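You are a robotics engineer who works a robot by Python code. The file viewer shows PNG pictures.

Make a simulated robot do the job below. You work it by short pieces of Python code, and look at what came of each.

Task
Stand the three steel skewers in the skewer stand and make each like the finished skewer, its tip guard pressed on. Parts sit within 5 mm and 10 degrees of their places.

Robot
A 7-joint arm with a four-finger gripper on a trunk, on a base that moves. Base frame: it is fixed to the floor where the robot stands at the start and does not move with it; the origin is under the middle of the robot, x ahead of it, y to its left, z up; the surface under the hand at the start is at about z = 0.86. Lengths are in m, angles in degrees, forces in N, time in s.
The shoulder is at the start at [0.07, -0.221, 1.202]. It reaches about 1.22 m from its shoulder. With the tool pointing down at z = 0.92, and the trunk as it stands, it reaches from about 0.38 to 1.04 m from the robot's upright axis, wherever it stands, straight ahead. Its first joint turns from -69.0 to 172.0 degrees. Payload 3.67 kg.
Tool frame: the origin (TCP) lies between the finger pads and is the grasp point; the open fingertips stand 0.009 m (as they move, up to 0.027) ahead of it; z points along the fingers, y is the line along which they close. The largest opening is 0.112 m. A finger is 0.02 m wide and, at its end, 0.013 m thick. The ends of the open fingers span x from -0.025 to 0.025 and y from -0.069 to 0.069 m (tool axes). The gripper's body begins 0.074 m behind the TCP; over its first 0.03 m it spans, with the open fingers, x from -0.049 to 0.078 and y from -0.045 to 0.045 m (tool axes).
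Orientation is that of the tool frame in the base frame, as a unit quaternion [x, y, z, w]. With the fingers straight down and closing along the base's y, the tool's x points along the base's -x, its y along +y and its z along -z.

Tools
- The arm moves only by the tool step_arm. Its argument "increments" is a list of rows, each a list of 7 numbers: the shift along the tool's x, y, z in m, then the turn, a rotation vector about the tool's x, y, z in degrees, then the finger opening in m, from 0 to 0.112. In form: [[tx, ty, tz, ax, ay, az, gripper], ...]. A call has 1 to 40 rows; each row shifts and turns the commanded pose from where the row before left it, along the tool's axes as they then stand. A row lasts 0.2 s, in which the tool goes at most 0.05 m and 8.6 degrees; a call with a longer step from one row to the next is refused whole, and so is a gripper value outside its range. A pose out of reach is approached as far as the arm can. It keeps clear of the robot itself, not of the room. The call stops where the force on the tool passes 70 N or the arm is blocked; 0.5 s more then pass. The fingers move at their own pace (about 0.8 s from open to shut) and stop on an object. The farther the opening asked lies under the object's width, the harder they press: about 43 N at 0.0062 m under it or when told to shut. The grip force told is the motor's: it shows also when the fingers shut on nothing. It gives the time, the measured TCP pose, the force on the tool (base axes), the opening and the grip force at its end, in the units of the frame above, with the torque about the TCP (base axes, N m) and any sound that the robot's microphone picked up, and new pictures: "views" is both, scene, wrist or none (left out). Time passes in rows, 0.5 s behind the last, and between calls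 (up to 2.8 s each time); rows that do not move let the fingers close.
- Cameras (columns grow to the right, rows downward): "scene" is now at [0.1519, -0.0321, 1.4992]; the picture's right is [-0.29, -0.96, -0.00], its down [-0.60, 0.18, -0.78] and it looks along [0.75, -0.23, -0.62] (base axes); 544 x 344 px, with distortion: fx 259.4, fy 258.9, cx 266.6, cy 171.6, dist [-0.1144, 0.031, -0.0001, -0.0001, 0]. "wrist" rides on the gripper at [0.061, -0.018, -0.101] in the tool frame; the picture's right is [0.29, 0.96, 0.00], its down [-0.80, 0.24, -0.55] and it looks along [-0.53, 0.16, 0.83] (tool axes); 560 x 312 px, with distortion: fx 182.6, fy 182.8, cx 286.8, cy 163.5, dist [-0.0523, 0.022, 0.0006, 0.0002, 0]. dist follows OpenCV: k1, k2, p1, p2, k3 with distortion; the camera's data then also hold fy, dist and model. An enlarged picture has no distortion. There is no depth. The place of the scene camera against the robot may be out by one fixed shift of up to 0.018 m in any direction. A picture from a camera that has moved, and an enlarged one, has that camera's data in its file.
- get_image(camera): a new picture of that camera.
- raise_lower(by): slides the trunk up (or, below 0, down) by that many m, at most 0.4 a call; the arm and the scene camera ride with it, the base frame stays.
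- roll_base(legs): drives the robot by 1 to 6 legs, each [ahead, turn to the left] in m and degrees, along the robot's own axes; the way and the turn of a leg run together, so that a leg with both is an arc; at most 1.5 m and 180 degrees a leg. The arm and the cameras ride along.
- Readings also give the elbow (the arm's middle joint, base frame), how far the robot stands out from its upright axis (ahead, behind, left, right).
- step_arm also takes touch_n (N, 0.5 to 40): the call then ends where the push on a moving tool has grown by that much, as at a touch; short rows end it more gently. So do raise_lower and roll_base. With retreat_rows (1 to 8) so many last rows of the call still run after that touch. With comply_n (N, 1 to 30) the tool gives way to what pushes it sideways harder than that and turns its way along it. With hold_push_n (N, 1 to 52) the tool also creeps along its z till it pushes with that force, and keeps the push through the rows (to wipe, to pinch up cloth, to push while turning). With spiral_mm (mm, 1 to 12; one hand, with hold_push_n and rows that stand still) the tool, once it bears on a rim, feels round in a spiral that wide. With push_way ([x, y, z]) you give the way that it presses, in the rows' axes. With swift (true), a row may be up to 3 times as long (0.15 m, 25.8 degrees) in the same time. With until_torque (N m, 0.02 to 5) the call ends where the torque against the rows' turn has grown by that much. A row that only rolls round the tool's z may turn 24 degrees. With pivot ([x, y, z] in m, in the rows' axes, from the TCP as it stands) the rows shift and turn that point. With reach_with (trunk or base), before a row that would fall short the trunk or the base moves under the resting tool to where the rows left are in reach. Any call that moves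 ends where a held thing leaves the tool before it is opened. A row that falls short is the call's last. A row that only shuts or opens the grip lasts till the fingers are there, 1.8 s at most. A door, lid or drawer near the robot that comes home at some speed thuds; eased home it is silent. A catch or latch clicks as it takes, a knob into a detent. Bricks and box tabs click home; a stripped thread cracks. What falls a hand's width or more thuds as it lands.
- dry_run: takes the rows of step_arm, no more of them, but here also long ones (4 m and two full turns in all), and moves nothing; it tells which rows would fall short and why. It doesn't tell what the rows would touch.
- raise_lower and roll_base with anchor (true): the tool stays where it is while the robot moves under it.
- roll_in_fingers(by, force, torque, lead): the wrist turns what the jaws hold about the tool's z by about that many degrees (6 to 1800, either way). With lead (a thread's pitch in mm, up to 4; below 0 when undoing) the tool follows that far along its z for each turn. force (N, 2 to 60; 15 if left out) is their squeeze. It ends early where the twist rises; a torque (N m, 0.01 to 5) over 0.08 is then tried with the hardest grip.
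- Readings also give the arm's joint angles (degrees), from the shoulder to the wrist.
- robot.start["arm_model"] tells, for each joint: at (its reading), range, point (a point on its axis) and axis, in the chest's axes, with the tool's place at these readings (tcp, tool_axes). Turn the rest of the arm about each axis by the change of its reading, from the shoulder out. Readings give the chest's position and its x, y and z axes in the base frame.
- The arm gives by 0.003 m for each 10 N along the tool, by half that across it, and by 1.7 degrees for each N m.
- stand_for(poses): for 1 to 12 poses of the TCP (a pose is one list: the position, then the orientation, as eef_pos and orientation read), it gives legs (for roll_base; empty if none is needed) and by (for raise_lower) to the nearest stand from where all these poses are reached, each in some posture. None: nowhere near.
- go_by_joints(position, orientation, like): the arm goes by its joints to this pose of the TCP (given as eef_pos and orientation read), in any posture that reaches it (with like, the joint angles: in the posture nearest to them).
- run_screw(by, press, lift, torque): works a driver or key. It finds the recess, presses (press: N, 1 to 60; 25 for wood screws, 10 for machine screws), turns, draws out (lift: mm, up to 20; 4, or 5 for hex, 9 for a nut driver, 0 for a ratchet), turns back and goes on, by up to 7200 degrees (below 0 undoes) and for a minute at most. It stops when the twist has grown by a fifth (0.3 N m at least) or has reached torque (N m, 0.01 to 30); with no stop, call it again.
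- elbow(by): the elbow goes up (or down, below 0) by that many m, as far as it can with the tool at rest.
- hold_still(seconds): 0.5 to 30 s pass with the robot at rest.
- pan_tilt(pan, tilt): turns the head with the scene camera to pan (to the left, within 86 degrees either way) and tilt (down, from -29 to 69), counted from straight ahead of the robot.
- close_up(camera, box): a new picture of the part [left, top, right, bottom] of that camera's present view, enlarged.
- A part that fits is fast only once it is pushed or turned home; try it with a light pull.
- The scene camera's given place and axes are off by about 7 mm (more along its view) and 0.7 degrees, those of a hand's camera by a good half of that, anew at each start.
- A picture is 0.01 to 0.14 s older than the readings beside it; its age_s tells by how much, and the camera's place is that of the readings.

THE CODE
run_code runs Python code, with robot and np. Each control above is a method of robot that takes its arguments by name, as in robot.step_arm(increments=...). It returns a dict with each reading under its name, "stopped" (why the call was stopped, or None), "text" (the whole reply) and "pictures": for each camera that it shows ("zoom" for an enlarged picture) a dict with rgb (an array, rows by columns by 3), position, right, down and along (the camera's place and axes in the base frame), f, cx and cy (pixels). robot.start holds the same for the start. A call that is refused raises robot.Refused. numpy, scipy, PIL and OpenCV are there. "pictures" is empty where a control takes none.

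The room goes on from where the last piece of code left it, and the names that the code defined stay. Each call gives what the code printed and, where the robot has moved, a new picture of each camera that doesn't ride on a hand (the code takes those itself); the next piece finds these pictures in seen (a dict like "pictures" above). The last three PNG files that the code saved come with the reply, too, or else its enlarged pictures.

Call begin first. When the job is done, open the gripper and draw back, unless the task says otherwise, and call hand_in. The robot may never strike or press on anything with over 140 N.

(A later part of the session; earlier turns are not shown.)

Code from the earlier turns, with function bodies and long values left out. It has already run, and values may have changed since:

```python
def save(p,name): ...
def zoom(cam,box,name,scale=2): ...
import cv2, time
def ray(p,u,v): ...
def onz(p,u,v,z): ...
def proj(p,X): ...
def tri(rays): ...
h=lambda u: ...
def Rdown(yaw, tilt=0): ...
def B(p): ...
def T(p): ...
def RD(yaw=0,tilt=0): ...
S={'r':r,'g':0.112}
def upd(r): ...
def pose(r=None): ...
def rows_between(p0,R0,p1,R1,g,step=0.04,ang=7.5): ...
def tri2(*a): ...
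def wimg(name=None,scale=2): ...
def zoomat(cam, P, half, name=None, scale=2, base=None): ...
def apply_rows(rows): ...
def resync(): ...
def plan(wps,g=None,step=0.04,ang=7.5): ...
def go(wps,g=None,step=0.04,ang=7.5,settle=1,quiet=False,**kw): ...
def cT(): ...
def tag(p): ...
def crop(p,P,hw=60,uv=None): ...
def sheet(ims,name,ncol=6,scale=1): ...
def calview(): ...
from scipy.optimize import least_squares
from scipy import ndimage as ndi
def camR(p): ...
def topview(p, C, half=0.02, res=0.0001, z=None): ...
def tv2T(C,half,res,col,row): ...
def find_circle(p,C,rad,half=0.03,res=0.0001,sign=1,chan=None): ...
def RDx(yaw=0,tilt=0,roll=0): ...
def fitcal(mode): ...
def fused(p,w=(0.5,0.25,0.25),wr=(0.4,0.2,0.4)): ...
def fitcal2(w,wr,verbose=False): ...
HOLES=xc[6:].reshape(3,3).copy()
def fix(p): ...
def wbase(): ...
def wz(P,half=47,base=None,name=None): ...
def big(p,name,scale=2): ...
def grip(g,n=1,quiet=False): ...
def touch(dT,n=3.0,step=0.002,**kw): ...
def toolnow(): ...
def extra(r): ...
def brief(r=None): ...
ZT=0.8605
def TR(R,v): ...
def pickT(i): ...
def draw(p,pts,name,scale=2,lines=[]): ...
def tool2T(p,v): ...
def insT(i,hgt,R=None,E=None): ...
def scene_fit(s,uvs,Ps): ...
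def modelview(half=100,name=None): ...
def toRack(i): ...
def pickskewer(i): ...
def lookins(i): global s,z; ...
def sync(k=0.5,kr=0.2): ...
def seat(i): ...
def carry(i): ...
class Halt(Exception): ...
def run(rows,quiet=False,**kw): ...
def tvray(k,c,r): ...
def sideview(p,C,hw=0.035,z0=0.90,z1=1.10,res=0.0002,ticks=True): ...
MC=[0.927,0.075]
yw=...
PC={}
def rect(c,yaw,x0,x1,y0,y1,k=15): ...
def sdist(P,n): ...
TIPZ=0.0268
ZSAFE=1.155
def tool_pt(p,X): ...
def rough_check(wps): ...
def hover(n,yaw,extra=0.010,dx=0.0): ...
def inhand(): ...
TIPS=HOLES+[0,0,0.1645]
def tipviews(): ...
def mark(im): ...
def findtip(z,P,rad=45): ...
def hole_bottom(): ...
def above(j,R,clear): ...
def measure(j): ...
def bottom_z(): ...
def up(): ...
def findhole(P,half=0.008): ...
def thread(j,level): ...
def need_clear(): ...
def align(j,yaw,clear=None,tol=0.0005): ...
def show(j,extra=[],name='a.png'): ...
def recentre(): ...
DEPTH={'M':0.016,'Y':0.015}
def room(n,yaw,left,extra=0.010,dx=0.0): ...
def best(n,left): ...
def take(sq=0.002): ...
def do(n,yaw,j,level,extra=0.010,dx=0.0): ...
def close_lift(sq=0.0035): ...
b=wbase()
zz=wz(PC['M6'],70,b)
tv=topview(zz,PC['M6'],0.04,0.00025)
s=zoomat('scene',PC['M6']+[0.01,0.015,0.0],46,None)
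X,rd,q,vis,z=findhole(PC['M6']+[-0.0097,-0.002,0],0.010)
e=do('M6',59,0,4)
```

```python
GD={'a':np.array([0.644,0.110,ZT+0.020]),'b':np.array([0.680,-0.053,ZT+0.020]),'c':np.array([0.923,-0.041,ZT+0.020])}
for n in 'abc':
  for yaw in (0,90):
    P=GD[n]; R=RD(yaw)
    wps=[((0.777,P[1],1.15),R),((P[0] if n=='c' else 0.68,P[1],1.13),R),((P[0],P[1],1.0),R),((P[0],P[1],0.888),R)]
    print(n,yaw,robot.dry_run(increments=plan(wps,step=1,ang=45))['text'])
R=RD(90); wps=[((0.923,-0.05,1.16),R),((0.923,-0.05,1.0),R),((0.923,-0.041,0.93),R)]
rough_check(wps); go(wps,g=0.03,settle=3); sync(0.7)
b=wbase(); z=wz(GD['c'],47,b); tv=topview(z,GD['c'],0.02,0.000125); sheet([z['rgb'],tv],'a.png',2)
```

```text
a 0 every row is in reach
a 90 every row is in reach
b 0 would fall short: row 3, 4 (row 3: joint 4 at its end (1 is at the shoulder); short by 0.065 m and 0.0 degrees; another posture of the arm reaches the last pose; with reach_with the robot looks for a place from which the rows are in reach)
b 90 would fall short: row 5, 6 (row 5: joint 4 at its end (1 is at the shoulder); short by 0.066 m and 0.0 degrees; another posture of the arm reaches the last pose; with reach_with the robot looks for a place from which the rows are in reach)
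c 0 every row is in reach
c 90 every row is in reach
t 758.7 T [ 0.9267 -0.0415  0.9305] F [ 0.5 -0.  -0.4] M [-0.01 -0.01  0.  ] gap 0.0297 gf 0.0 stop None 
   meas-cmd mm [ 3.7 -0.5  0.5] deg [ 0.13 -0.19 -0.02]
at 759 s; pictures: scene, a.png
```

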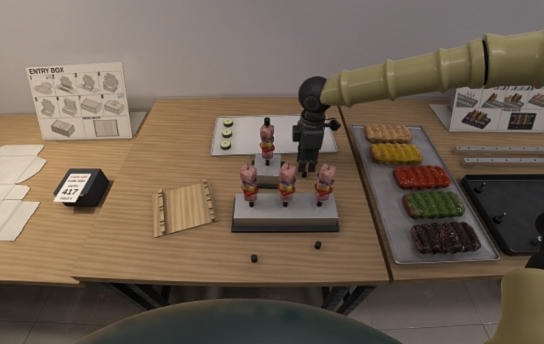

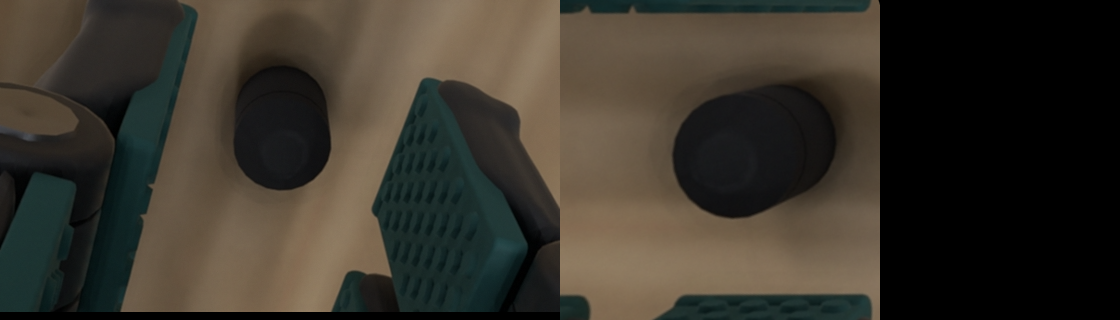

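```python
def guard_outline(z,C,r=0.008,hc=0.0165,n=72):
    th=np.linspace(0,2*np.pi,n,endpoint=False); c=np.stack([np.cos(th),np.sin(th),0*th],1)
    P=np.vstack([C+r*c,C+r*c+[0,0,hc],C+0.0036*c+[0,0,0.020]]); uv=proj(z,B(P)).astype(np.float32)
    return cv2.convexHull(uv)
def fit_guard(z,C0):
    g=ndi.gaussian_filter(z['rgb'][...,0].astype(np.float32),0.8); u,v=proj(z,B(C0+[0,0,0.012]))[0]
    dark=np.median(g[int(v)-10:int(v)+10,int(u)-10:int(u)+10]); yy,xx=np.mgrid[:g.shape[0],:g.shape[1]]; d=np.hypot(xx-u,yy-v)
    bg=np.percentile(g[(d>75)&(d<95)],50); m=g<dark+0.3*(bg-dark)
    m=ndi.binary_opening(m,iterations=2); lab,_=ndi.label(m); m=ndi.binary_fill_holes(lab==lab[int(v),int(u)])
    cs=max(cv2.findContours(m.astype(np.uint8),cv2.RETR_EXTERNAL,cv2.CHAIN_APPROX_NONE)[0],key=len)[::4,0].astype(float)
    def res(x):
        H=guard_outline(z,np.array([x[0]/1000,x[1]/1000,C0[2]]),x[2]/1000)
        return np.array([cv2.pointPolygonTest(H,(float(a),float(b_)),True) for a,b_ in cs])
    x0=np.array([C0[0]*1000,C0[1]*1000,8.]); f=least_squares(lambda d:res(x0+d),np.zeros(3),loss='soft_l1',diff_step=None,x_scale=1,jac=lambda d:np.stack([(res(x0+d+e*0.05)-res(x0+d-e*0.05))/0.1 for e in np.eye(3)],1))
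    x=x0+f.x; C=np.array([x[0]/1000,x[1]/1000,C0[2]]); vis=z['rgb'].copy()
    cv2.polylines(vis,[np.int32(guard_outline(z,C,x[2]/1000)*16)],True,(0,255,0),1,cv2.LINE_AA,4)
    print('guard',C,'r',round(x[2],2),'res px',round(float(np.median(np.abs(f.fun))),2))
    if np.median(np.abs(f.fun))>1.5 or abs(x[2]-7.9)>0.5: big(vis,'a.png',1); raise Halt('guard fit')
    return C,vis
GC=np.array([0.0,-0.0006])
def centre_guard(n):
    for it in range(4):
        z=wz(GD[n]-[0,0,0.01],47); C,vis=fit_guard(z,np.r_[GD[n][:2],ZT]); GD[n][:2]=C[:2]
        d=(C-tool2T(z,[GC[0],GC[1],0.04]))[:2]; print('  d',(d*1000).round(1))
        if np.linalg.norm(d)<0.0008: break
        go([(cT()+[d[0],d[1],-0.001],None)],settle=2,quiet=True)
    return vis
v1=centre_guard('c')
go([(np.r_[cT()[:2],ZT+TIPZ+0.022],None)],step=0.005,settle=2,quiet=True)
v2=centre_guard('c')
r=touch([0,0,-0.028],3,0.002); print('tip z',cT()[2]-TIPZ)
go([(cT()+[0,0,0.001],None)],settle=2,quiet=True)
b=wbase(); z=wz(GD['c']-[0,0,0.01],47,b); sheet([v2,z['rgb']],'a.png',2)
```

```text
guard [ 0.9232 -0.0418  0.8605] r 7.96 res px 0.81
  d [-4.1  0.3]
guard [ 0.9234 -0.041   0.8605] r 7.94 res px 0.72
  d [0.7 0.8]
guard [ 0.9235 -0.0415  0.8605] r 8.03 res px 0.96
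  d [ 0.7 -0.1]
guard [ 0.9239 -0.041   0.8605] r 7.84 res px 0.54
  d [ 0.8 -0.2]
guard [ 0.9229 -0.0413  0.8605] r 7.87 res px 0.56
  d [-0.5 -0.7]
guard [ 0.9234 -0.0417  0.8605] r 7.9 res px 0.7
  d [0.  0.3]
TOUCH at [ 0.9226 -0.0417  0.8881] F [ 0.4 -0.8 -0.2] M [-0.03  0.01  0.01] gap 0.0297 
tip z 0.8612558372091633
at 767 s; pictures: scene, a.png
```

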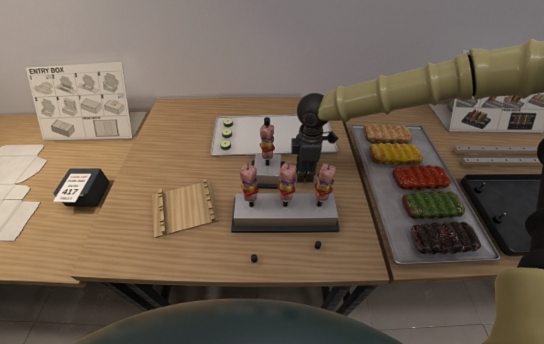

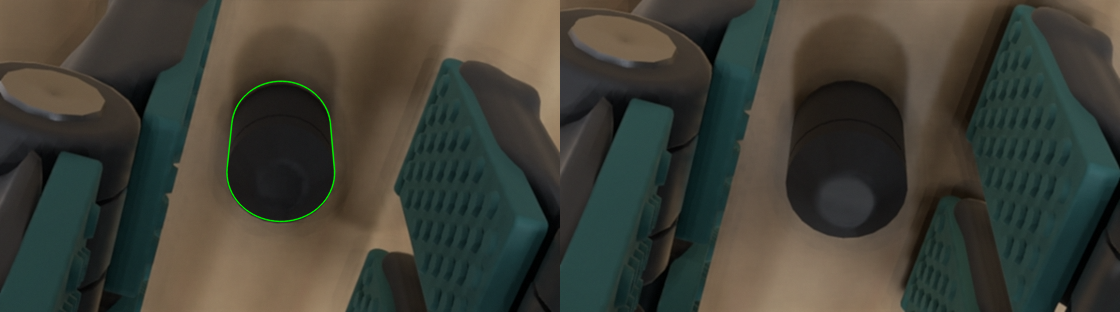

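```python
grip(0.019,2,True); grip(0.009,4)
b=wbase(); z1=wz(tool2T(b,[0,0,0.018]),47,b)
go([(cT()+[0,0,0.006],None)],step=0.002,settle=5)
b=wbase(); z2=wz(tool2T(b,[0,0,0.018]),47,b)
def gov(z,bot):
    vis=z['rgb'].copy(); C=tool2T(z,bot)
    cv2.polylines(vis,[np.int32(guard_outline(z,C)*16)],True,(0,255,0),1,cv2.LINE_AA,4)
    th=np.linspace(0,2*np.pi,40); top=C+np.stack([0.0036*np.cos(th),0.0036*np.sin(th),0.020+0*th],1)
    cv2.polylines(vis,[np.int32(proj(z,B(top))*16)],True,(255,0,255),1,cv2.LINE_AA,4)
    return vis
gam=lambda im,g=0.6:np.uint8(255*(im/255.)**g)
sheet([gam(z1['rgb']),gam(z2['rgb']),gam(gov(z2,[0,-0.0006,0.0278]))],'a.png',2)
```

```text
t 768.9 T [ 0.921  -0.0405  0.8882] F [-0.  -0.1  0.2] M [-0.01 -0.    0.01] gap 0.0117 gf 17.7 stop None 
t 770.8 T [ 0.9224 -0.041   0.8953] F [-0.3 -0.4 -0.3] M [-0.01  0.01 -0.02] gap 0.0117 gf 17.8 stop None 
   meas-cmd mm [-0.2  0.6  0.2] deg [-0.06 -0.32 -0.02]
at 771 s; pictures: scene, a.png
```

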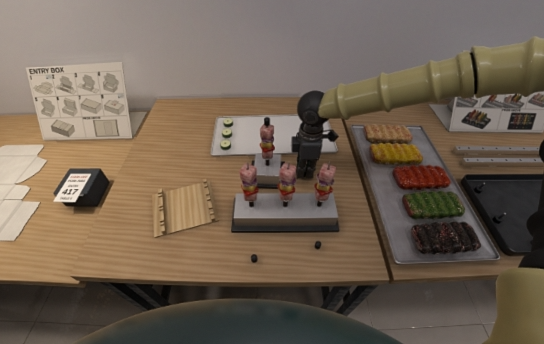

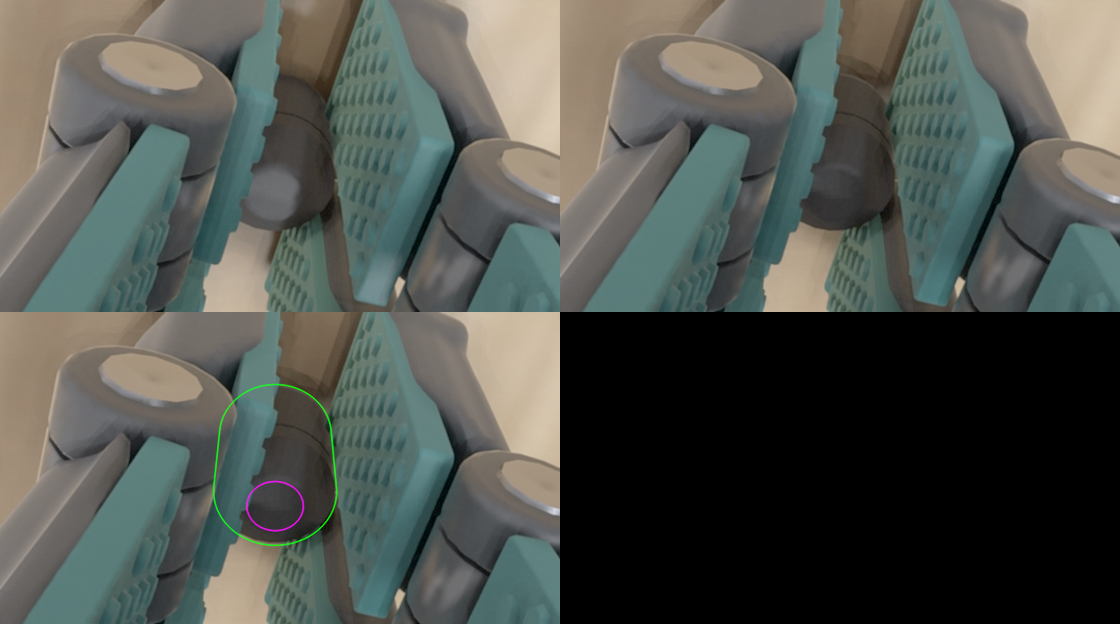

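```python
grip(0.0055,3)
go([(cT()+[0,0,0.03],None)],step=0.005,settle=3,quiet=True)
GB=np.array([0.0,-0.0006,0.0278])
def hole_bottom(): return GB
def guard_over(j,first=[]):
    R=RD(0); tgt=TIPS[j]+[0,0,0.032]-TR(R,GB+[0,0.005,0])
    wps=first+[(np.r_[tgt[:2],ZSAFE],R)]
    rough_check(wps+[(tgt,R),(tgt-[0,0,0.05],R)]); go(wps,settle=2,quiet=True,step=0.03); sync(0.7)
    go([(tgt,R)],step=0.006,settle=3,quiet=True)
    b=wbase(); z2=wz(tool2T(b,[0,0,0.03]),47,b)
    off,sc,X,im,z=measure(j); print('off',(off*1000).round(2),'score',sc,'tip shift',((X-TIPS[j])[:2]*1000).round(1),'gap',S['r']['finger_gap'],S['r']['grip_force'])
    sheet([gam(gov(z2,GB),0.8),im],'a.png',2)
    return off,z
off,z=guard_over(2,[(np.r_[cT()[:2],ZSAFE],None)])
```

```text
t 771.8 T [ 0.9226 -0.0414  0.8949] F [-0.  -0.3 -0.1] M [ 0.02 -0.02  0.01] gap 0.0117 gf 36.4 stop None 
off [-1.55  0.8 ] score 12.997498 tip shift [-2.4 -4. ] gap 0.0117 36.4
at 780 s; pictures: scene, a.png
```

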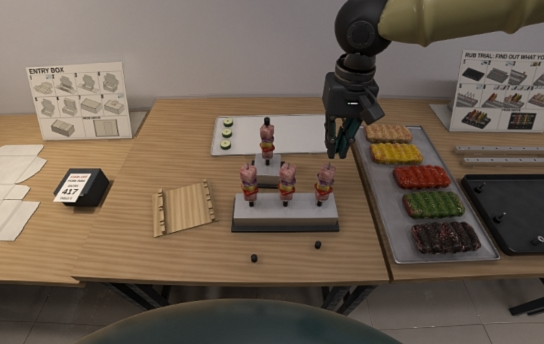

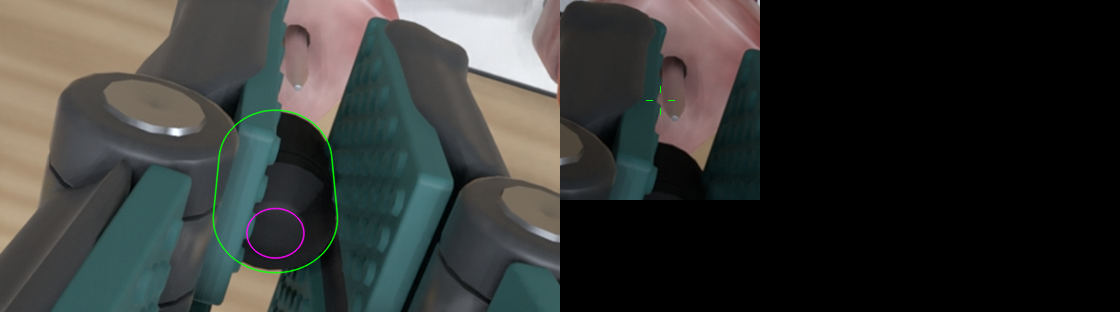

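```python
def findtip2(z,P,rad=18):
    u,v=proj(z,B(P))[0]; g=z['rgb'].astype(np.float32); g=g[...,2]-0.6*g[...,0]
    sc=ndi.gaussian_filter(g,1.3)-ndi.gaussian_filter(g,4)
    yy,xx=np.mgrid[:g.shape[0],:g.shape[1]]; sc[np.hypot(xx-u,yy-v)>rad]=-99
    r0,c0=np.unravel_index(np.argmax(sc),sc.shape)
    w=np.maximum(sc-0.5*sc[r0,c0],0)*(np.hypot(xx-c0,yy-r0)<4)
    return np.array([(w*xx).sum(),(w*yy).sum()])/w.sum(),sc[r0,c0]
def measure2(j):
    z=wz(TIPS[j],47); uv,sc=findtip2(z,TIPS[j])
    X=T(onz(z,uv[0],uv[1],TIPS[j][2])); off=(X-tool2T(z,GB))[:2]
    print('off',(off*1000).round(2),'score',round(float(sc),1),'tip shift',((X-TIPS[j])[:2]*1000).round(1),'clear',round(tool2T(z,GB)[2]-TIPS[j][2],4))
    return off,sc,X,mark(crop(z,None,100,uv)),z
def guard_axis(j):
    off,sc,X,im,z=measure2(j); assert sc>6 and np.linalg.norm((X-TIPS[j])[:2])<0.0025
    go([(cT()+[off[0],off[1]-0.0035,-0.002],None)],settle=2,quiet=True)
    off,sc,X,im,z=measure2(j); assert sc>6 and np.linalg.norm((X-TIPS[j])[:2])<0.0025
    clear=tool2T(z,GB)[2]-TIPS[j][2]
    go([(cT()+[off[0],off[1],-0.004],None),(cT()+[off[0],off[1],0.013-clear],None)],step=0.005,settle=2,quiet=True)
    b=wbase(); print('guard-tip',((tool2T(b,GB)-TIPS[j])*1000).round(1))
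    s=zoomat('scene',TIPS[j]+[0.01,0.015,0.005],46,None)
    sheet([im,cv2.resize(gam(s['rgb'][73:273,172:372],0.8),(500,500),interpolation=cv2.INTER_CUBIC)],'a.png',2)
guard_axis(2)
```

```text
off [0.73 4.11] score 15.1 tip shift [-0.1 -0.6] clear 0.0323
off [-0.54  3.69] score 17.5 tip shift [-0.3 -0.1] clear 0.03
guard-tip [-0.4 -0.9 12.4]
at 782 s; pictures: scene, a.png
```

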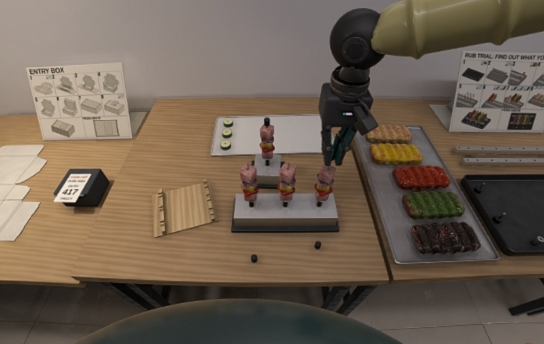

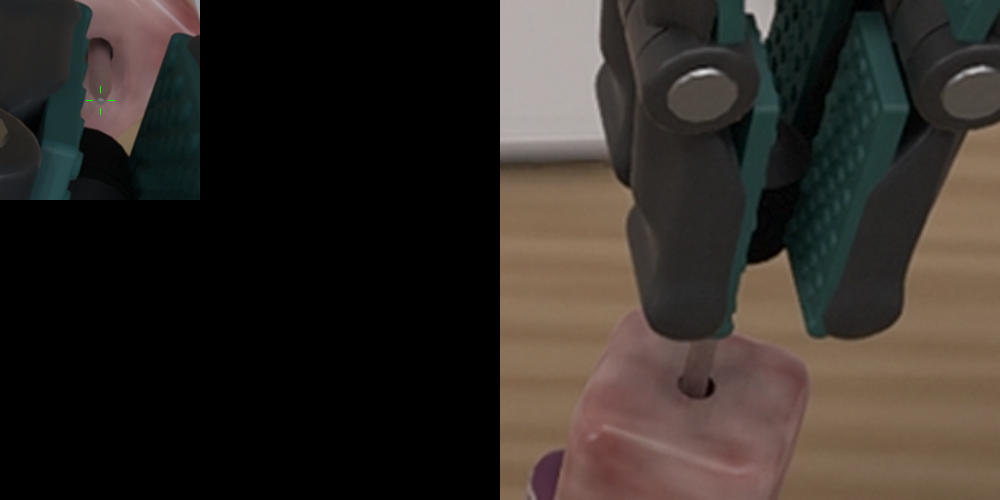

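```python
def eng(j):
    b=wbase(); e=tool2T(b,GB)-TIPS[j]; return e
go([(cT()+[0.0002,0.0004,-0.006],None)],step=0.003,settle=1,quiet=True); sync(0.5)
r=touch([0,0,-0.021],3,0.001); print('guard-tip',(eng(2)*1000).round(1))
r=upd(robot.hold_still(seconds=0.8)); brief()
b=wbase(); z2=wz(tool2T(b,[0,0,0.03]),47,b); s=zoomat('scene',TIPS[2]+[0.01,0.015,0.005],46,None)
sheet([gam(gov(z2,GB),0.8),cv2.resize(gam(s['rgb'][95:251,132:412],0.8),(560,312),interpolation=cv2.INTER_CUBIC)],'a.png',2)
```

```text
TOUCH at [ 0.7758 -0.0606  1.0933] F [ 0.5 -0.2  1.5] M [-0.06  0.02 -0.01] gap 0.0117 heard: snap
guard-tip [  0.7  -0.4 -12.5]
t 788.9 T [ 0.7764 -0.0611  1.0927] F [-0.1 -0.4  1. ] M [-0.05  0.09 -0.03] gap 0.0117 gf 36.3 stop None
at 789 s; pictures: scene, a.png
```

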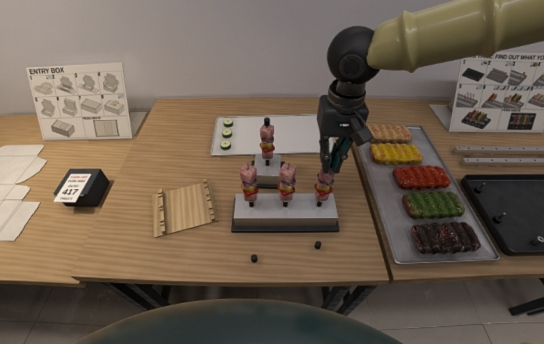

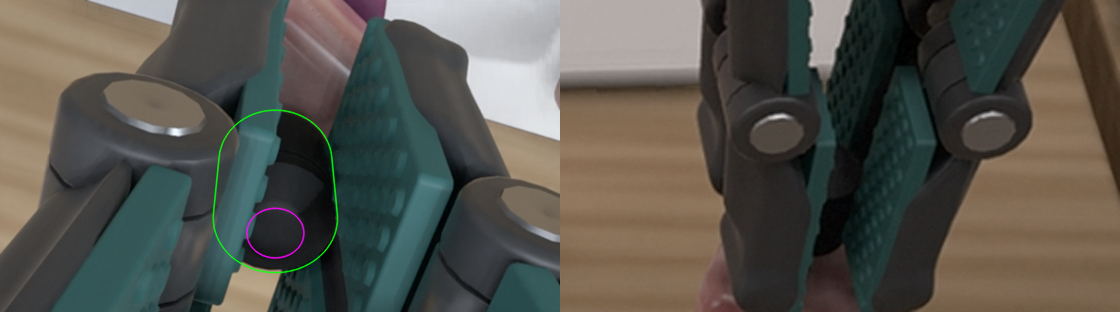

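```python
z0_=cT()[2]
r=touch([0,0,-0.006],14,0.001); print('guard-tip',(eng(2)*1000).round(1))
sA=zoomat('scene',HOLES[2]+[0.01,0.015,0.10],46,None)
r=touch([0,0,0.003],4,0.0007); print('pull',cT()[2]-z0_)
r=upd(robot.hold_still(seconds=1.5)); brief(); print('guard-tip',(eng(2)*1000).round(1))
sB=zoomat('scene',HOLES[2]+[0.01,0.015,0.10],46,None)
b=wbase(); z2=wz(tool2T(b,[0,0,0.03]),47,b)
sheet([sA['rgb'][:,130:430],sB['rgb'][:,130:430],gam(gov(z2,GB),0.8)[:,130:430]],'a.png',3,1.3)
```

```text
TOUCH at [ 0.7758 -0.0606  1.0935] F [-0.1 -0.8  1.4] M [-0.03 -0.01 -0.01] gap 0.0117 
guard-tip [ -0.    0.1 -12.3]
t 792.3 T [ 0.7765 -0.0613  1.0962] F [ 0.1 -0.4 -2. ] M [0.01 0.01 0.02] gap 0.0117 gf 36.1 stop None 
   meas-cmd mm [ 0.7 -0.6 -0.3] deg [-0.2  -0.43 -0.18]
pull 0.003149999999999542
t 793.8 T [ 0.7766 -0.0607  1.0964] F [ 0.  -0.1 -1.4] M [-0.01 -0.01  0.  ] gap 0.0117 gf 35.9 stop None 
guard-tip [ 0.6  0.2 -9.4]
at 794 s; pictures: scene, a.png
```

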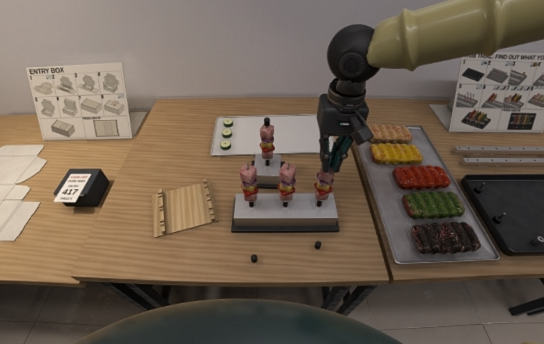

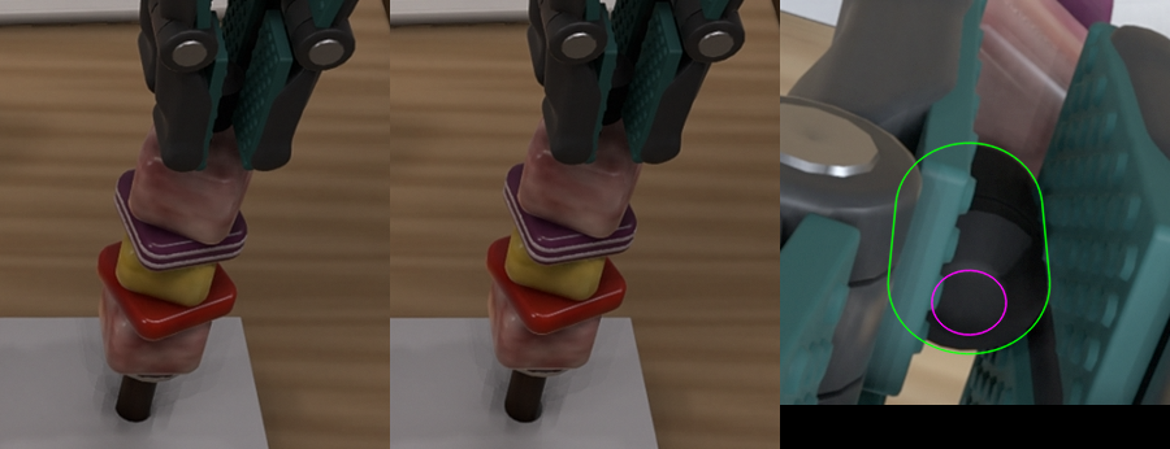

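```python
r=touch([0,0,-0.008],8,0.001); print('guard-tip',(eng(2)*1000).round(1))
grip(0.020,2,True); grip(0.032,1,True); up()
show(2)
for yaw in (0,90):
    P=GD['a']; R=RD(yaw)
    wps=[((0.777,P[1],1.15),R),((0.68,P[1],1.13),R),((P[0],P[1],1.0),R),((P[0],P[1],0.888),R)]
    print(yaw,robot.dry_run(increments=plan(wps,step=0.05,ang=8))['text'])
print(S['r']['joint angles'],T(S['r']['elbow']),T(S['r']['chest position']))
```

```text
TOUCH at [ 0.7758 -0.0606  1.0928] F [-0.6  0.8  1.6] M [ 0.01 -0.03  0.01] gap 0.0117 
guard-tip [  1.3   0.3 -13. ]
0 every row is in reach
90 every row is in reach
[148.1, 42.6, 46.7, 129.6, -56.7, -68.8, 64.5] [ 0.5498 -0.4589  1.5276] [0.2475 0.0926 1.2011]
at 799 s; pictures: scene, a.png
```

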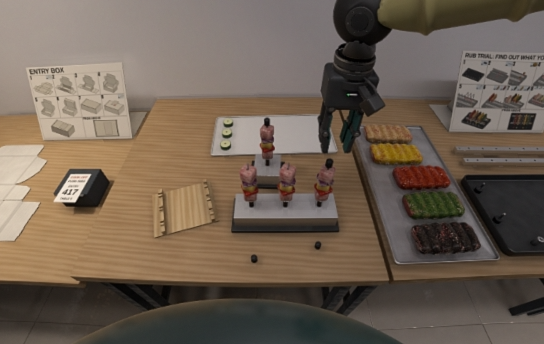

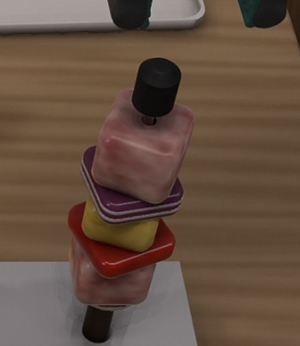

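```python
def guard_get(n,yaw):
    P=GD[n]; R=RD(yaw)
    wps=[((0.777,P[1],1.155),R),((P[0]+0.025,P[1],1.14),R),((P[0],P[1],1.04),R),((P[0],P[1],0.93),R)]
    rough_check(wps+[((P[0],P[1],0.887),R)]); go(wps,g=0.03,settle=3,step=0.03); sync(0.7)
    v1=centre_guard(n)
    go([(np.r_[cT()[:2],ZT+TIPZ+0.022],None)],step=0.005,settle=2,quiet=True)
    v2=centre_guard(n)
    r=touch([0,0,-0.028],3,0.002); print('tip z',cT()[2]-TIPZ); assert r['stopped'] and abs(cT()[2]-TIPZ-ZT)<0.003
    go([(cT()+[0,0,0.001],None)],settle=2,quiet=True)
    grip(0.019,2,True); grip(0.009,3,True); r=grip(0.0055,3); assert abs(r['finger_gap']-0.0117)<0.001
    go([(cT()+[0,0,0.006],None)],step=0.002,settle=5,quiet=True)
    b=wbase(); z1=wz(tool2T(b,[0,0,0.018]),47,b)
    go([(cT()+[0,0,0.02],None)],step=0.003,settle=5,quiet=True)
    b=wbase(); z2=wz(tool2T(b,[0,0,0.018]),47,b)
    sheet([gam(gov(z1,GB),0.7)[:,130:430],gam(gov(z2,GB),0.7)[:,130:430]],'a.png',2)
guard_get('a',0)
```

```text
t 802.9 T [0.6446 0.11   0.9298] F [ 0.   0.1 -0.7] M [-0.04 -0.03 -0.01] gap 0.03 gf 0.1 stop None 
   meas-cmd mm [ 0.6 -0.  -0.2] deg [-0.04 -0.23 -0.07]
guard [0.6475 0.1108 0.8605] r 7.83 res px 0.35
  d [3.1 1.3]
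guard [0.6477 0.1101 0.8605] r 7.97 res px 0.74
  d [0.  0.7]
guard [0.6466 0.1102 0.8605] r 7.97 res px 0.77
  d [-1.  -0.2]
guard [0.6467 0.11   0.8605] r 8.03 res px 0.88
  d [-0.1 -0. ]
TOUCH at [0.6463 0.1111 0.8878] F [ 0.8 -0.8  1. ] M [ 0.01 -0.02  0.04] gap 0.03 
tip z 0.8609558372091632
t 812.7 T [0.6464 0.1103 0.8894] F [-0.1  0.  -0.1] M [0.03 0.   0.  ] gap 0.0113 gf 36.4 stop None
at 817 s; pictures: scene, a.png
```

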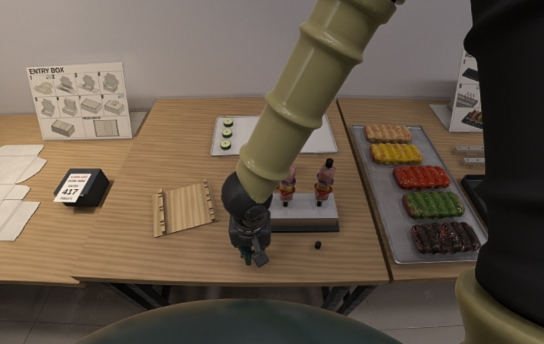

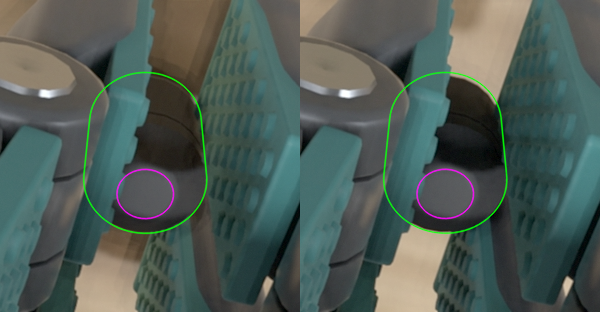

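```python
def guard_over(j,first=[]):
    R=RD(0); tgt=TIPS[j]+[0,0,0.032]-TR(R,GB+[0,0.005,0])
    wps=first+[(np.r_[tgt[:2],ZSAFE],R)]
    rough_check(wps+[(tgt,R),(tgt-[0,0,0.05],R)]); go(wps,settle=2,quiet=True,step=0.025); sync(0.7)
    go([(tgt,R)],step=0.006,settle=3,quiet=True)
    b=wbase(); z2=wz(tool2T(b,[0,0,0.03]),47,b); print(S['r']['finger_gap'],S['r']['grip_force'])
    big(gam(gov(z2,GB),0.8),'b.png',1)
guard_over(0,[((0.646,0.11,1.04),None),((0.675,0.11,1.145),None)]); guard_axis(0)
```

```text
0.0113 36.0
off [-0.71  5.04] score 22.0 tip shift [-0.6  0.5] clear 0.0327
off [-0.13  3.19] score 28.2 tip shift [-0.6  0. ] clear 0.0292
guard-tip [-0.8  1.4 12.8]
at 825 s; pictures: scene, b.png, a.png
```

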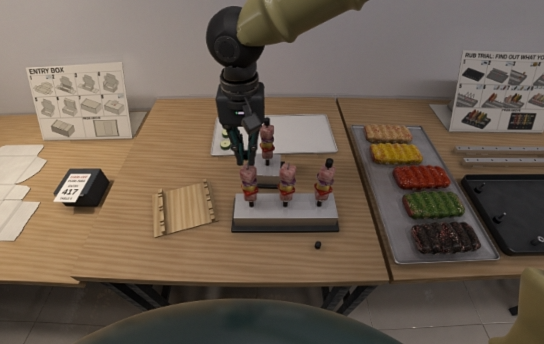

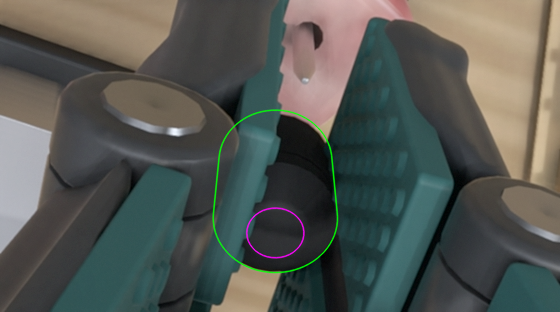

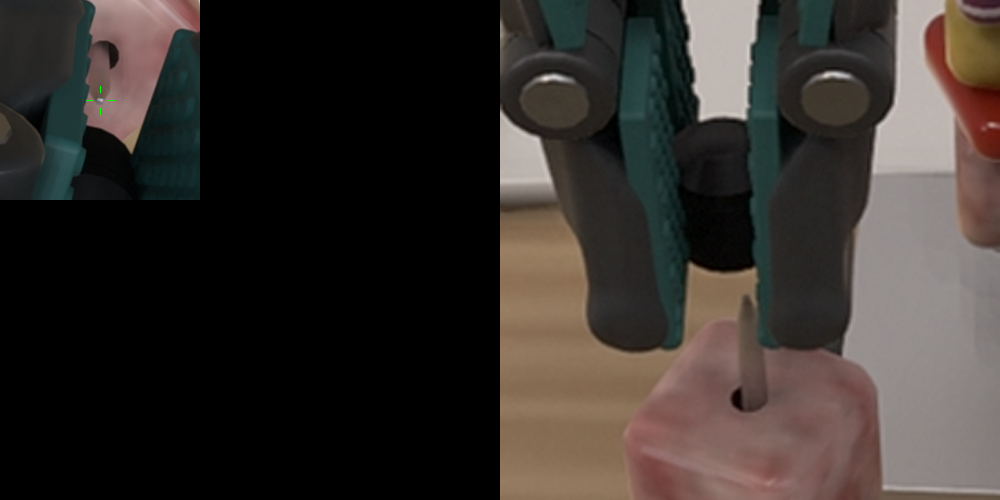

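```python
def scene_check(j):
    print('guard-tip',(eng(j)*1000).round(1))
    s=zoomat('scene',TIPS[j]+[0.01,0.015,0.005],46,None)
    big(cv2.resize(gam(s['rgb'][73:273,172:372],0.7),(500,500),interpolation=cv2.INTER_CUBIC),'a.png',1)
go([(cT()+[0.0003,-0.0017,-0.002],None),(cT()+[0.0003,-0.0017,-0.005],None)],step=0.003,settle=2,quiet=True); scene_check(0)
```

```text
guard-tip [-1.2 -1.9  9.1]
at 826 s; pictures: scene, a.png
```

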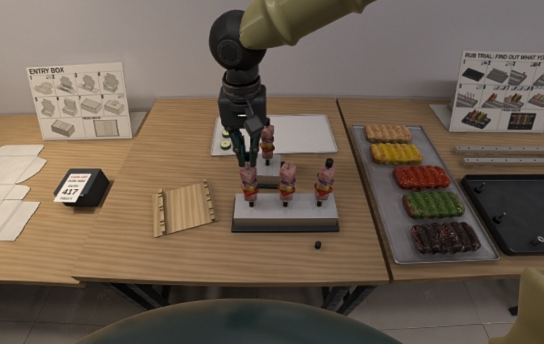

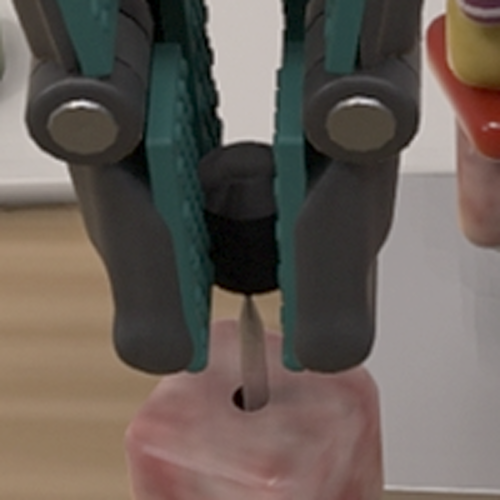

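```python
go([(cT()+[0.0003,0.0003,-0.003],None)],step=0.003,settle=1,quiet=True); sync(0.5)
r=touch([0,0,-0.022],3,0.001); print('guard-tip',(eng(0)*1000).round(1))
r=upd(robot.hold_still(seconds=0.8)); brief()
b=wbase(); z2=wz(tool2T(b,[0,0,0.03]),47,b); s=zoomat('scene',TIPS[0]+[0.01,0.015,0.005],46,None)
sheet([gam(gov(z2,GB),0.8)[:,130:430],cv2.resize(gam(s['rgb'][95:251,194:350],0.8),(312,312),interpolation=cv2.INTER_CUBIC)],'a.png',2)
```

```text
TOUCH at [0.7778 0.1177 1.0934] F [0.2 0.2 0.8] M [-0.    0.03  0.01] gap 0.0113 heard: snap
guard-tip [  0.4  -0.2 -12.5]
t 831.8 T [0.7791 0.1194 1.0924] F [-0.5 -0.1  0.3] M [0.01 0.04 0.03] gap 0.0113 gf 35.7 stop None
at 832 s; pictures: scene, a.png
```

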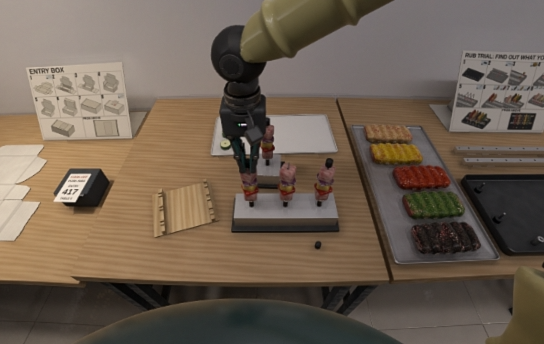

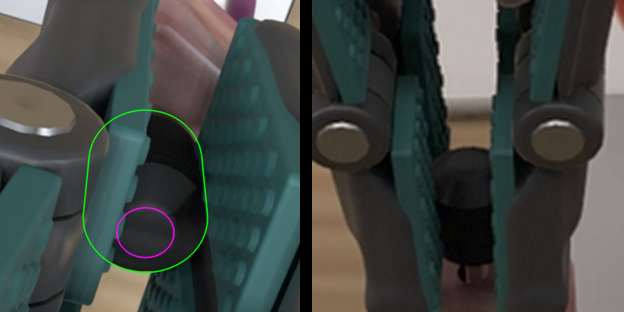

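```python
def press_test(j):
    r=touch([0,0,-0.006],14,0.001); print('guard-tip',(eng(j)*1000).round(1))
    r=touch([0,0,0.0025],4,0.0007)
    r=upd(robot.hold_still(seconds=1.5)); brief()
    r=touch([0,0,-0.008],8,0.001); print('guard-tip',(eng(j)*1000).round(1)); assert r['stopped']
    grip(0.020,2,True); grip(0.032,1,True); up()
press_test(0); show(0)
r=upd(robot.roll_base(legs=[[-0.12,0]])); print(r['robot x, y, heading'],r['stopped']); resync(); sync(0.5); brief()
print((RD().inv()*S['cR']).as_rotvec(degrees=True))
P=GD['b']; R=RD(0)
wps=[((0.70,P[1],1.155),R),((P[0],P[1],1.12),R),((P[0],P[1],1.04),R),((P[0],P[1],0.887),R)]
print(robot.dry_run(increments=plan(wps,step=0.05,ang=8))['text'])
```

```text
TOUCH at [0.7778 0.1177 1.0933] F [ 0.2 -0.5  1. ] M [ 0.04  0.05 -0.02] gap 0.0113 
guard-tip [  0.4   0.2 -12.6]
t 835.0 T [0.7783 0.1188 1.0948] F [-0.3  0.1 -0.9] M [0.03 0.01 0.  ] gap 0.0113 gf 35.7 stop None 
   meas-cmd mm [ 0.5  1.1 -1. ] deg [-0.04 -0.23 -0.07]
t 836.5 T [0.7784 0.119  1.0947] F [-0.3 -0.1 -1.4] M [-0.03  0.04 -0.01] gap 0.0113 gf 35.6 stop None 
TOUCH at [0.7778 0.1177 1.0935] F [-0.2  0.6  0.5] M [-0.    0.09  0.  ] gap 0.0113 
guard-tip [ -0.5  -1.6 -12.4]
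[0.152, 0.0442, -20.8] None
t 842.7 T [0.6595 0.1199 1.1543] F [ 0.5  0.8 -0.3] M [-0.06  0.03 -0.01] gap 0.0325 gf 0.1 stop None 
[-0.0207 -0.1127 -0.1801]
every row is in reach
at 843 s; pictures: scene, a.png
```

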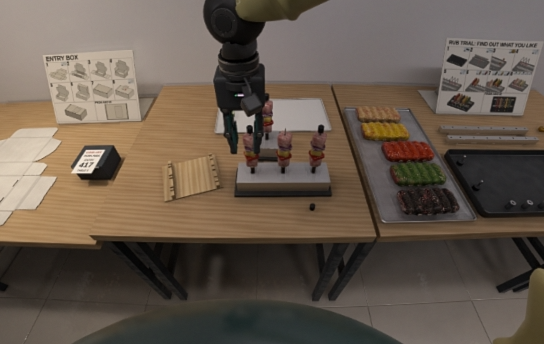

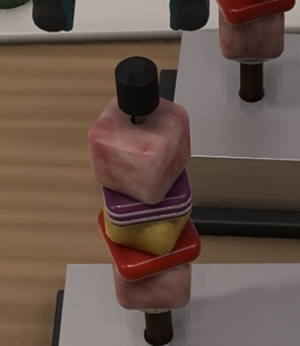

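```python
def guard_get2(n):
    P=GD[n]; R=RD(0)
    go([((P[0]-0.005,P[1],1.15),R),((P[0]-0.005,P[1],1.08),R)],g=0.03,settle=2,step=0.03); sync(0.7)
    r=go([((P[0],P[1],0.93),R)],step=0.01,settle=0,touch_n=3); assert not r['stopped']
    go([(None,None)],settle=2,quiet=True); sync(0.5)
    v1=centre_guard(n)
    go([(np.r_[cT()[:2],ZT+TIPZ+0.022],None)],step=0.005,settle=2,quiet=True)
    v2=centre_guard(n)
    r=touch([0,0,-0.028],3,0.002); print('tip z',cT()[2]-TIPZ); assert r['stopped'] and abs(cT()[2]-TIPZ-ZT)<0.003
    go([(cT()+[0,0,0.001],None)],settle=2,quiet=True)
    grip(0.019,2,True); grip(0.009,3,True); r=grip(0.0055,3); assert abs(r['finger_gap']-0.0117)<0.001
    go([(cT()+[0,0,0.006],None)],step=0.002,settle=5,quiet=True)
    b=wbase(); z1=wz(tool2T(b,[0,0,0.018]),47,b)
    go([(cT()+[-0.005,0,0.02],None)],step=0.003,settle=5,quiet=True)
    b=wbase(); z2=wz(tool2T(b,[0,0,0.018]),47,b)
    sheet([gam(gov(z1,GB),0.7)[:,130:430],gam(gov(z2,GB),0.7)[:,130:430]],'a.png',2)
guard_get2('b')
```

```text
t 845.3 T [ 0.6743 -0.0525  1.0807] F [ 0.2 -0.2 -0.5] M [ 0.01 -0.02  0.04] gap 0.03 gf 0.0 stop None 
   meas-cmd mm [-0.7  0.5  0.7] deg [ 0.07 -0.25 -0.18]
t 851.7 T [ 0.6803 -0.0542  0.9279] F [0.1 0.5 0.5] M [-0.02  0.02  0.  ] gap 0.03 gf 0.0 stop None 
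   meas-cmd mm [ 0.3 -1.2 -2.1] deg [-0.02 -0.11 -0.18]
guard [ 0.6818 -0.052   0.8605] r 7.78 res px 0.54
  d [2.  1.9]
guard [ 0.6815 -0.0527  0.8605] r 7.93 res px 0.71
  d [0.3 0.1]
guard [ 0.681  -0.0527  0.8605] r 7.84 res px 0.52
  d [-0.5  0.1]
TOUCH at [ 0.6819 -0.0513  0.8877] F [0.5 0.6 0. ] M [-0.02  0.02  0.01] gap 0.03 
tip z 0.8608558372091633
t 861.0 T [ 0.6816 -0.053   0.8888] F [ 0.  -0.1  0. ] M [ 0.   -0.01  0.01] gap 0.0109 gf 36.5 stop None
at 865 s; pictures: scene, a.png
```

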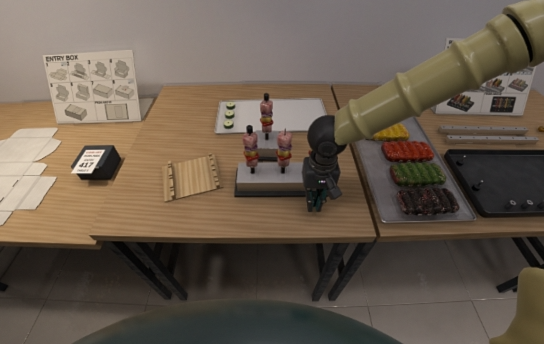

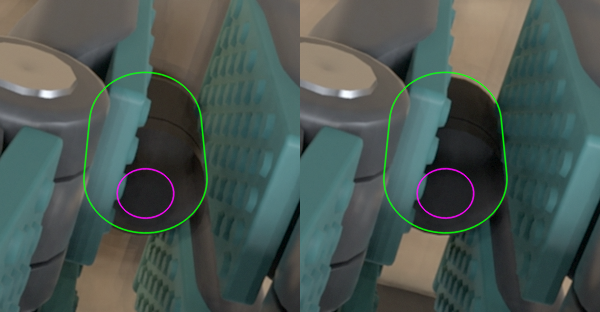

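```python
guard_over(1,[((0.675,-0.052,1.04),None),((0.675,-0.052,1.15),None)]); guard_axis(1)
```

```text
0.0109 36.4
off [-0.38  5.61] score 21.4 tip shift [ 0.1 -0.2] clear 0.0312
off [0.23 2.93] score 18.3 tip shift [-0.5  0.1] clear 0.0296
guard-tip [ 0.8  1.  12.3]
at 873 s; pictures: scene, b.png, a.png
```

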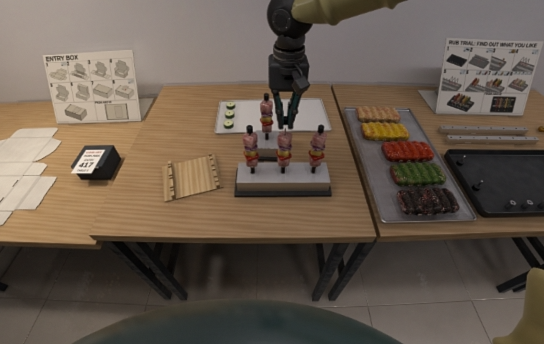

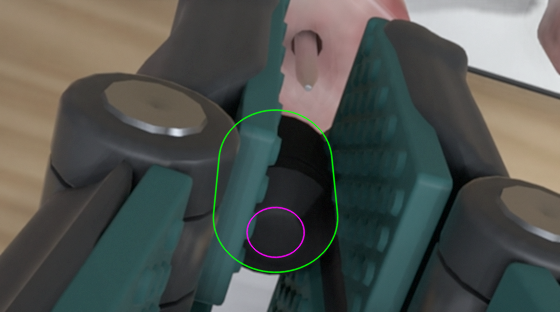

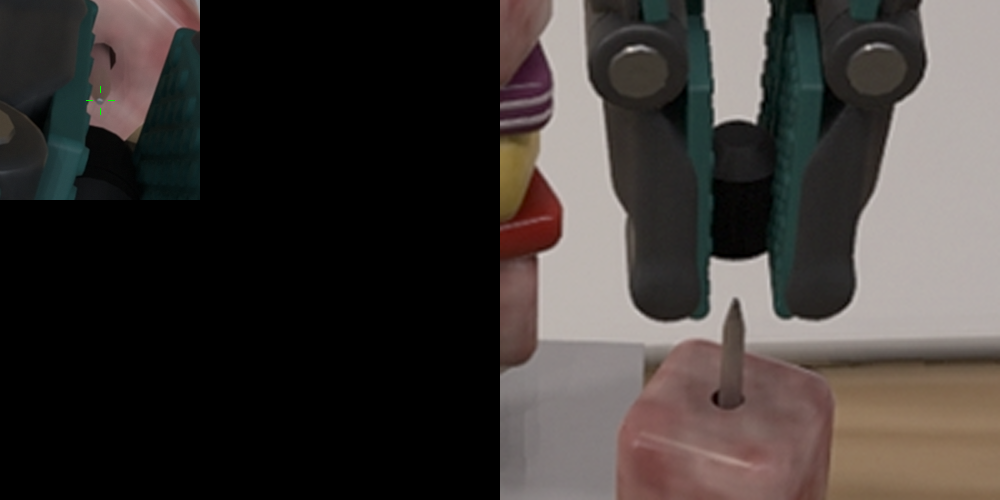

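```python
go([(cT()+[-0.0002,0,-0.006],None)],step=0.003,settle=1,quiet=True); sync(0.5)
r=touch([0,0,-0.023],3,0.001); e=eng(1); print('guard-tip',(e*1000).round(1))
assert e[2]<-0.0105
press_test(1); show(1)
```

```text
TOUCH at [0.7773 0.0295 1.092 ] F [ 0.3 -0.4  1.7] M [-0.05 -0.01  0.02] gap 0.0109 heard: snap
guard-tip [ -0.3  -0.2 -13.9]
TOUCH at [0.7773 0.0295 1.0915] F [-0.5 -0.1  0.9] M [-0.02 -0.11  0.02] gap 0.0109 
guard-tip [ -0.7   0.1 -14.4]
t 882.3 T [0.7775 0.0289 1.0942] F [ 0.1  0.3 -2.2] M [ 0.03 -0.1   0.  ] gap 0.0109 gf 36.0 stop None 
   meas-cmd mm [ 0.2 -0.7  0.2] deg [-0.13 -0.09 -0.07]
t 883.8 T [0.7775 0.0289 1.0942] F [ 0.4  0.2 -1.5] M [ 0.02 -0.07 -0.01] gap 0.0109 gf 35.7 stop None 
TOUCH at [0.7773 0.0295 1.0925] F [-0.7 -0.6  0.8] M [-0.02 -0.06  0.02] gap 0.0109 
guard-tip [ -0.8   0.  -13.4]
at 888 s; pictures: scene, a.png
```

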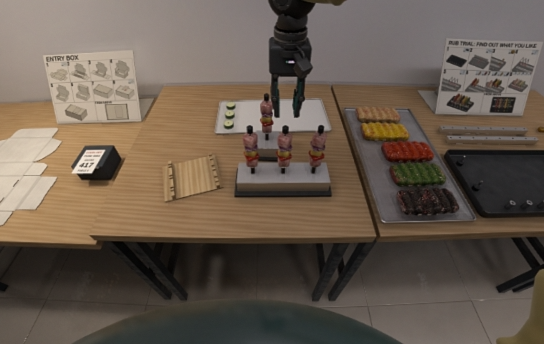

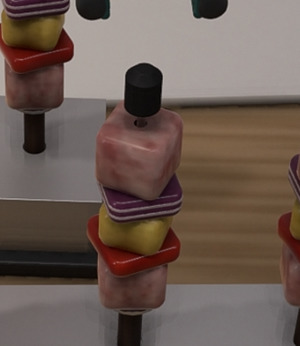

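```python
Rv=RD(60,-62)
wps=[((0.777,0.0,1.19),None),((0.74,-0.22,1.19),RD(30,-10)),((0.68,-0.20,1.14),RD(55,-45)),((0.68,-0.19,1.02),Rv)]
rough_check(wps); go(wps,g=0.112,step=0.03,ang=6,settle=4); sync(0.7)
b=wbase(); big(b,'b.png',1.6)
ims=[]
for C in [MC]+[list(t[:2]) for t in TIPS]:
    z=wz(np.r_[C,1.01],125,b); ims.append(sideview(z,C,hw=0.032,z0=0.905,z1=1.095,res=0.00025))
sheet(ims,'a.png',4)
```

```text
t 894.4 T [ 0.6796 -0.1901  1.0197] F [-0.  -0.1 -0.2] M [-0.03 -0.    0.02] gap 0.1115 gf 0.0 stop None 
   meas-cmd mm [-0.4 -0.1 -0.3] deg [0.29 0.06 0.34]
at 894 s; pictures: scene, b.png, a.png
```

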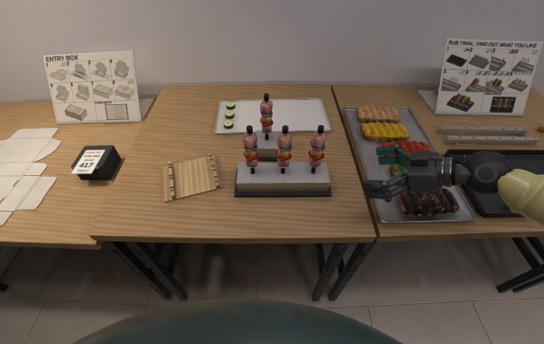

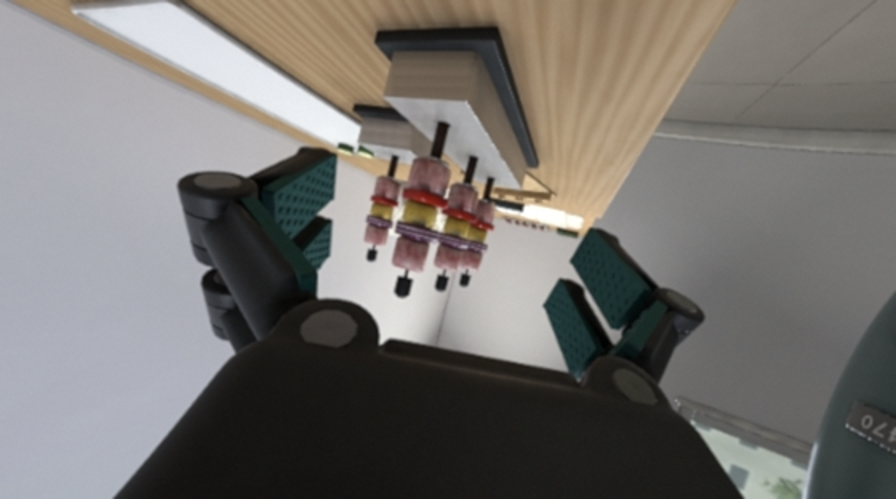

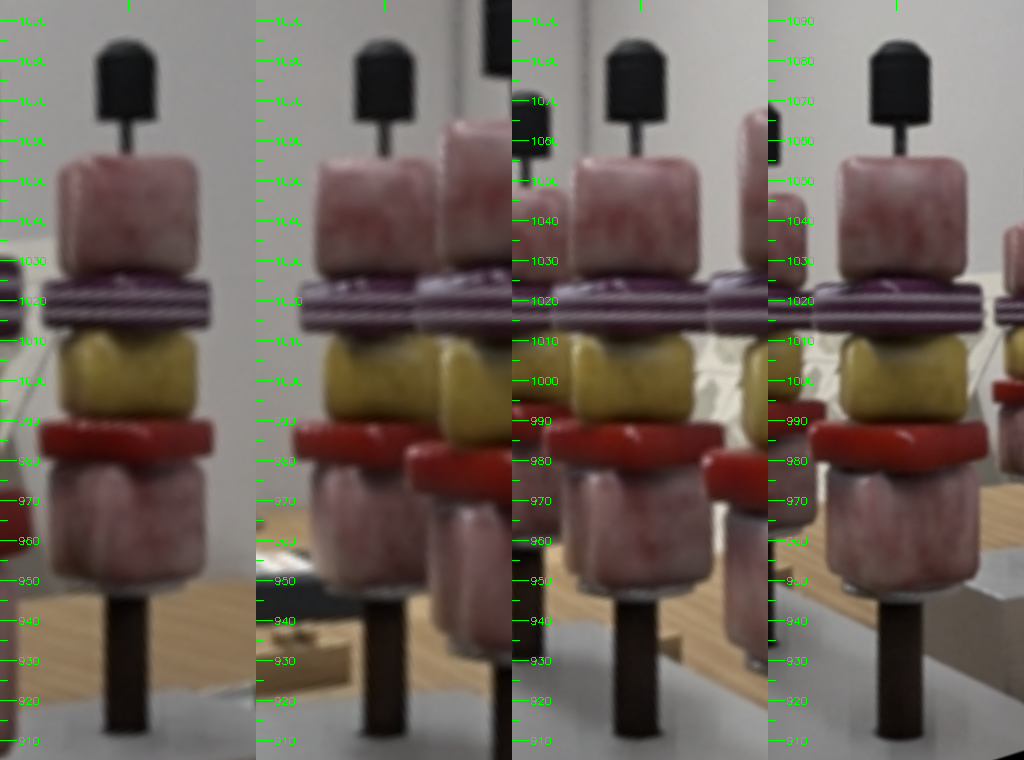

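```python
wps=[((0.66,-0.24,1.15),RD(55,-45)),((0.66,-0.36,1.19),RD(30,-10))]
rough_check(wps); go(wps,g=0.112,step=0.03,ang=6,settle=2)
r=upd(robot.hold_still(seconds=2))
zoom('scene',[195,85,355,205],'a.png')
```

```text
t 897.6 T [ 0.6598 -0.3588  1.1887] F [ 0.  -0.6  0.2] M [-0.03  0.02  0.01] gap 0.1115 gf 0.1 stop None 
   meas-cmd mm [-0.2  1.2 -1.3] deg [-0.34  0.18  0.25]
at 900 s; pictures: scene, a.png
```

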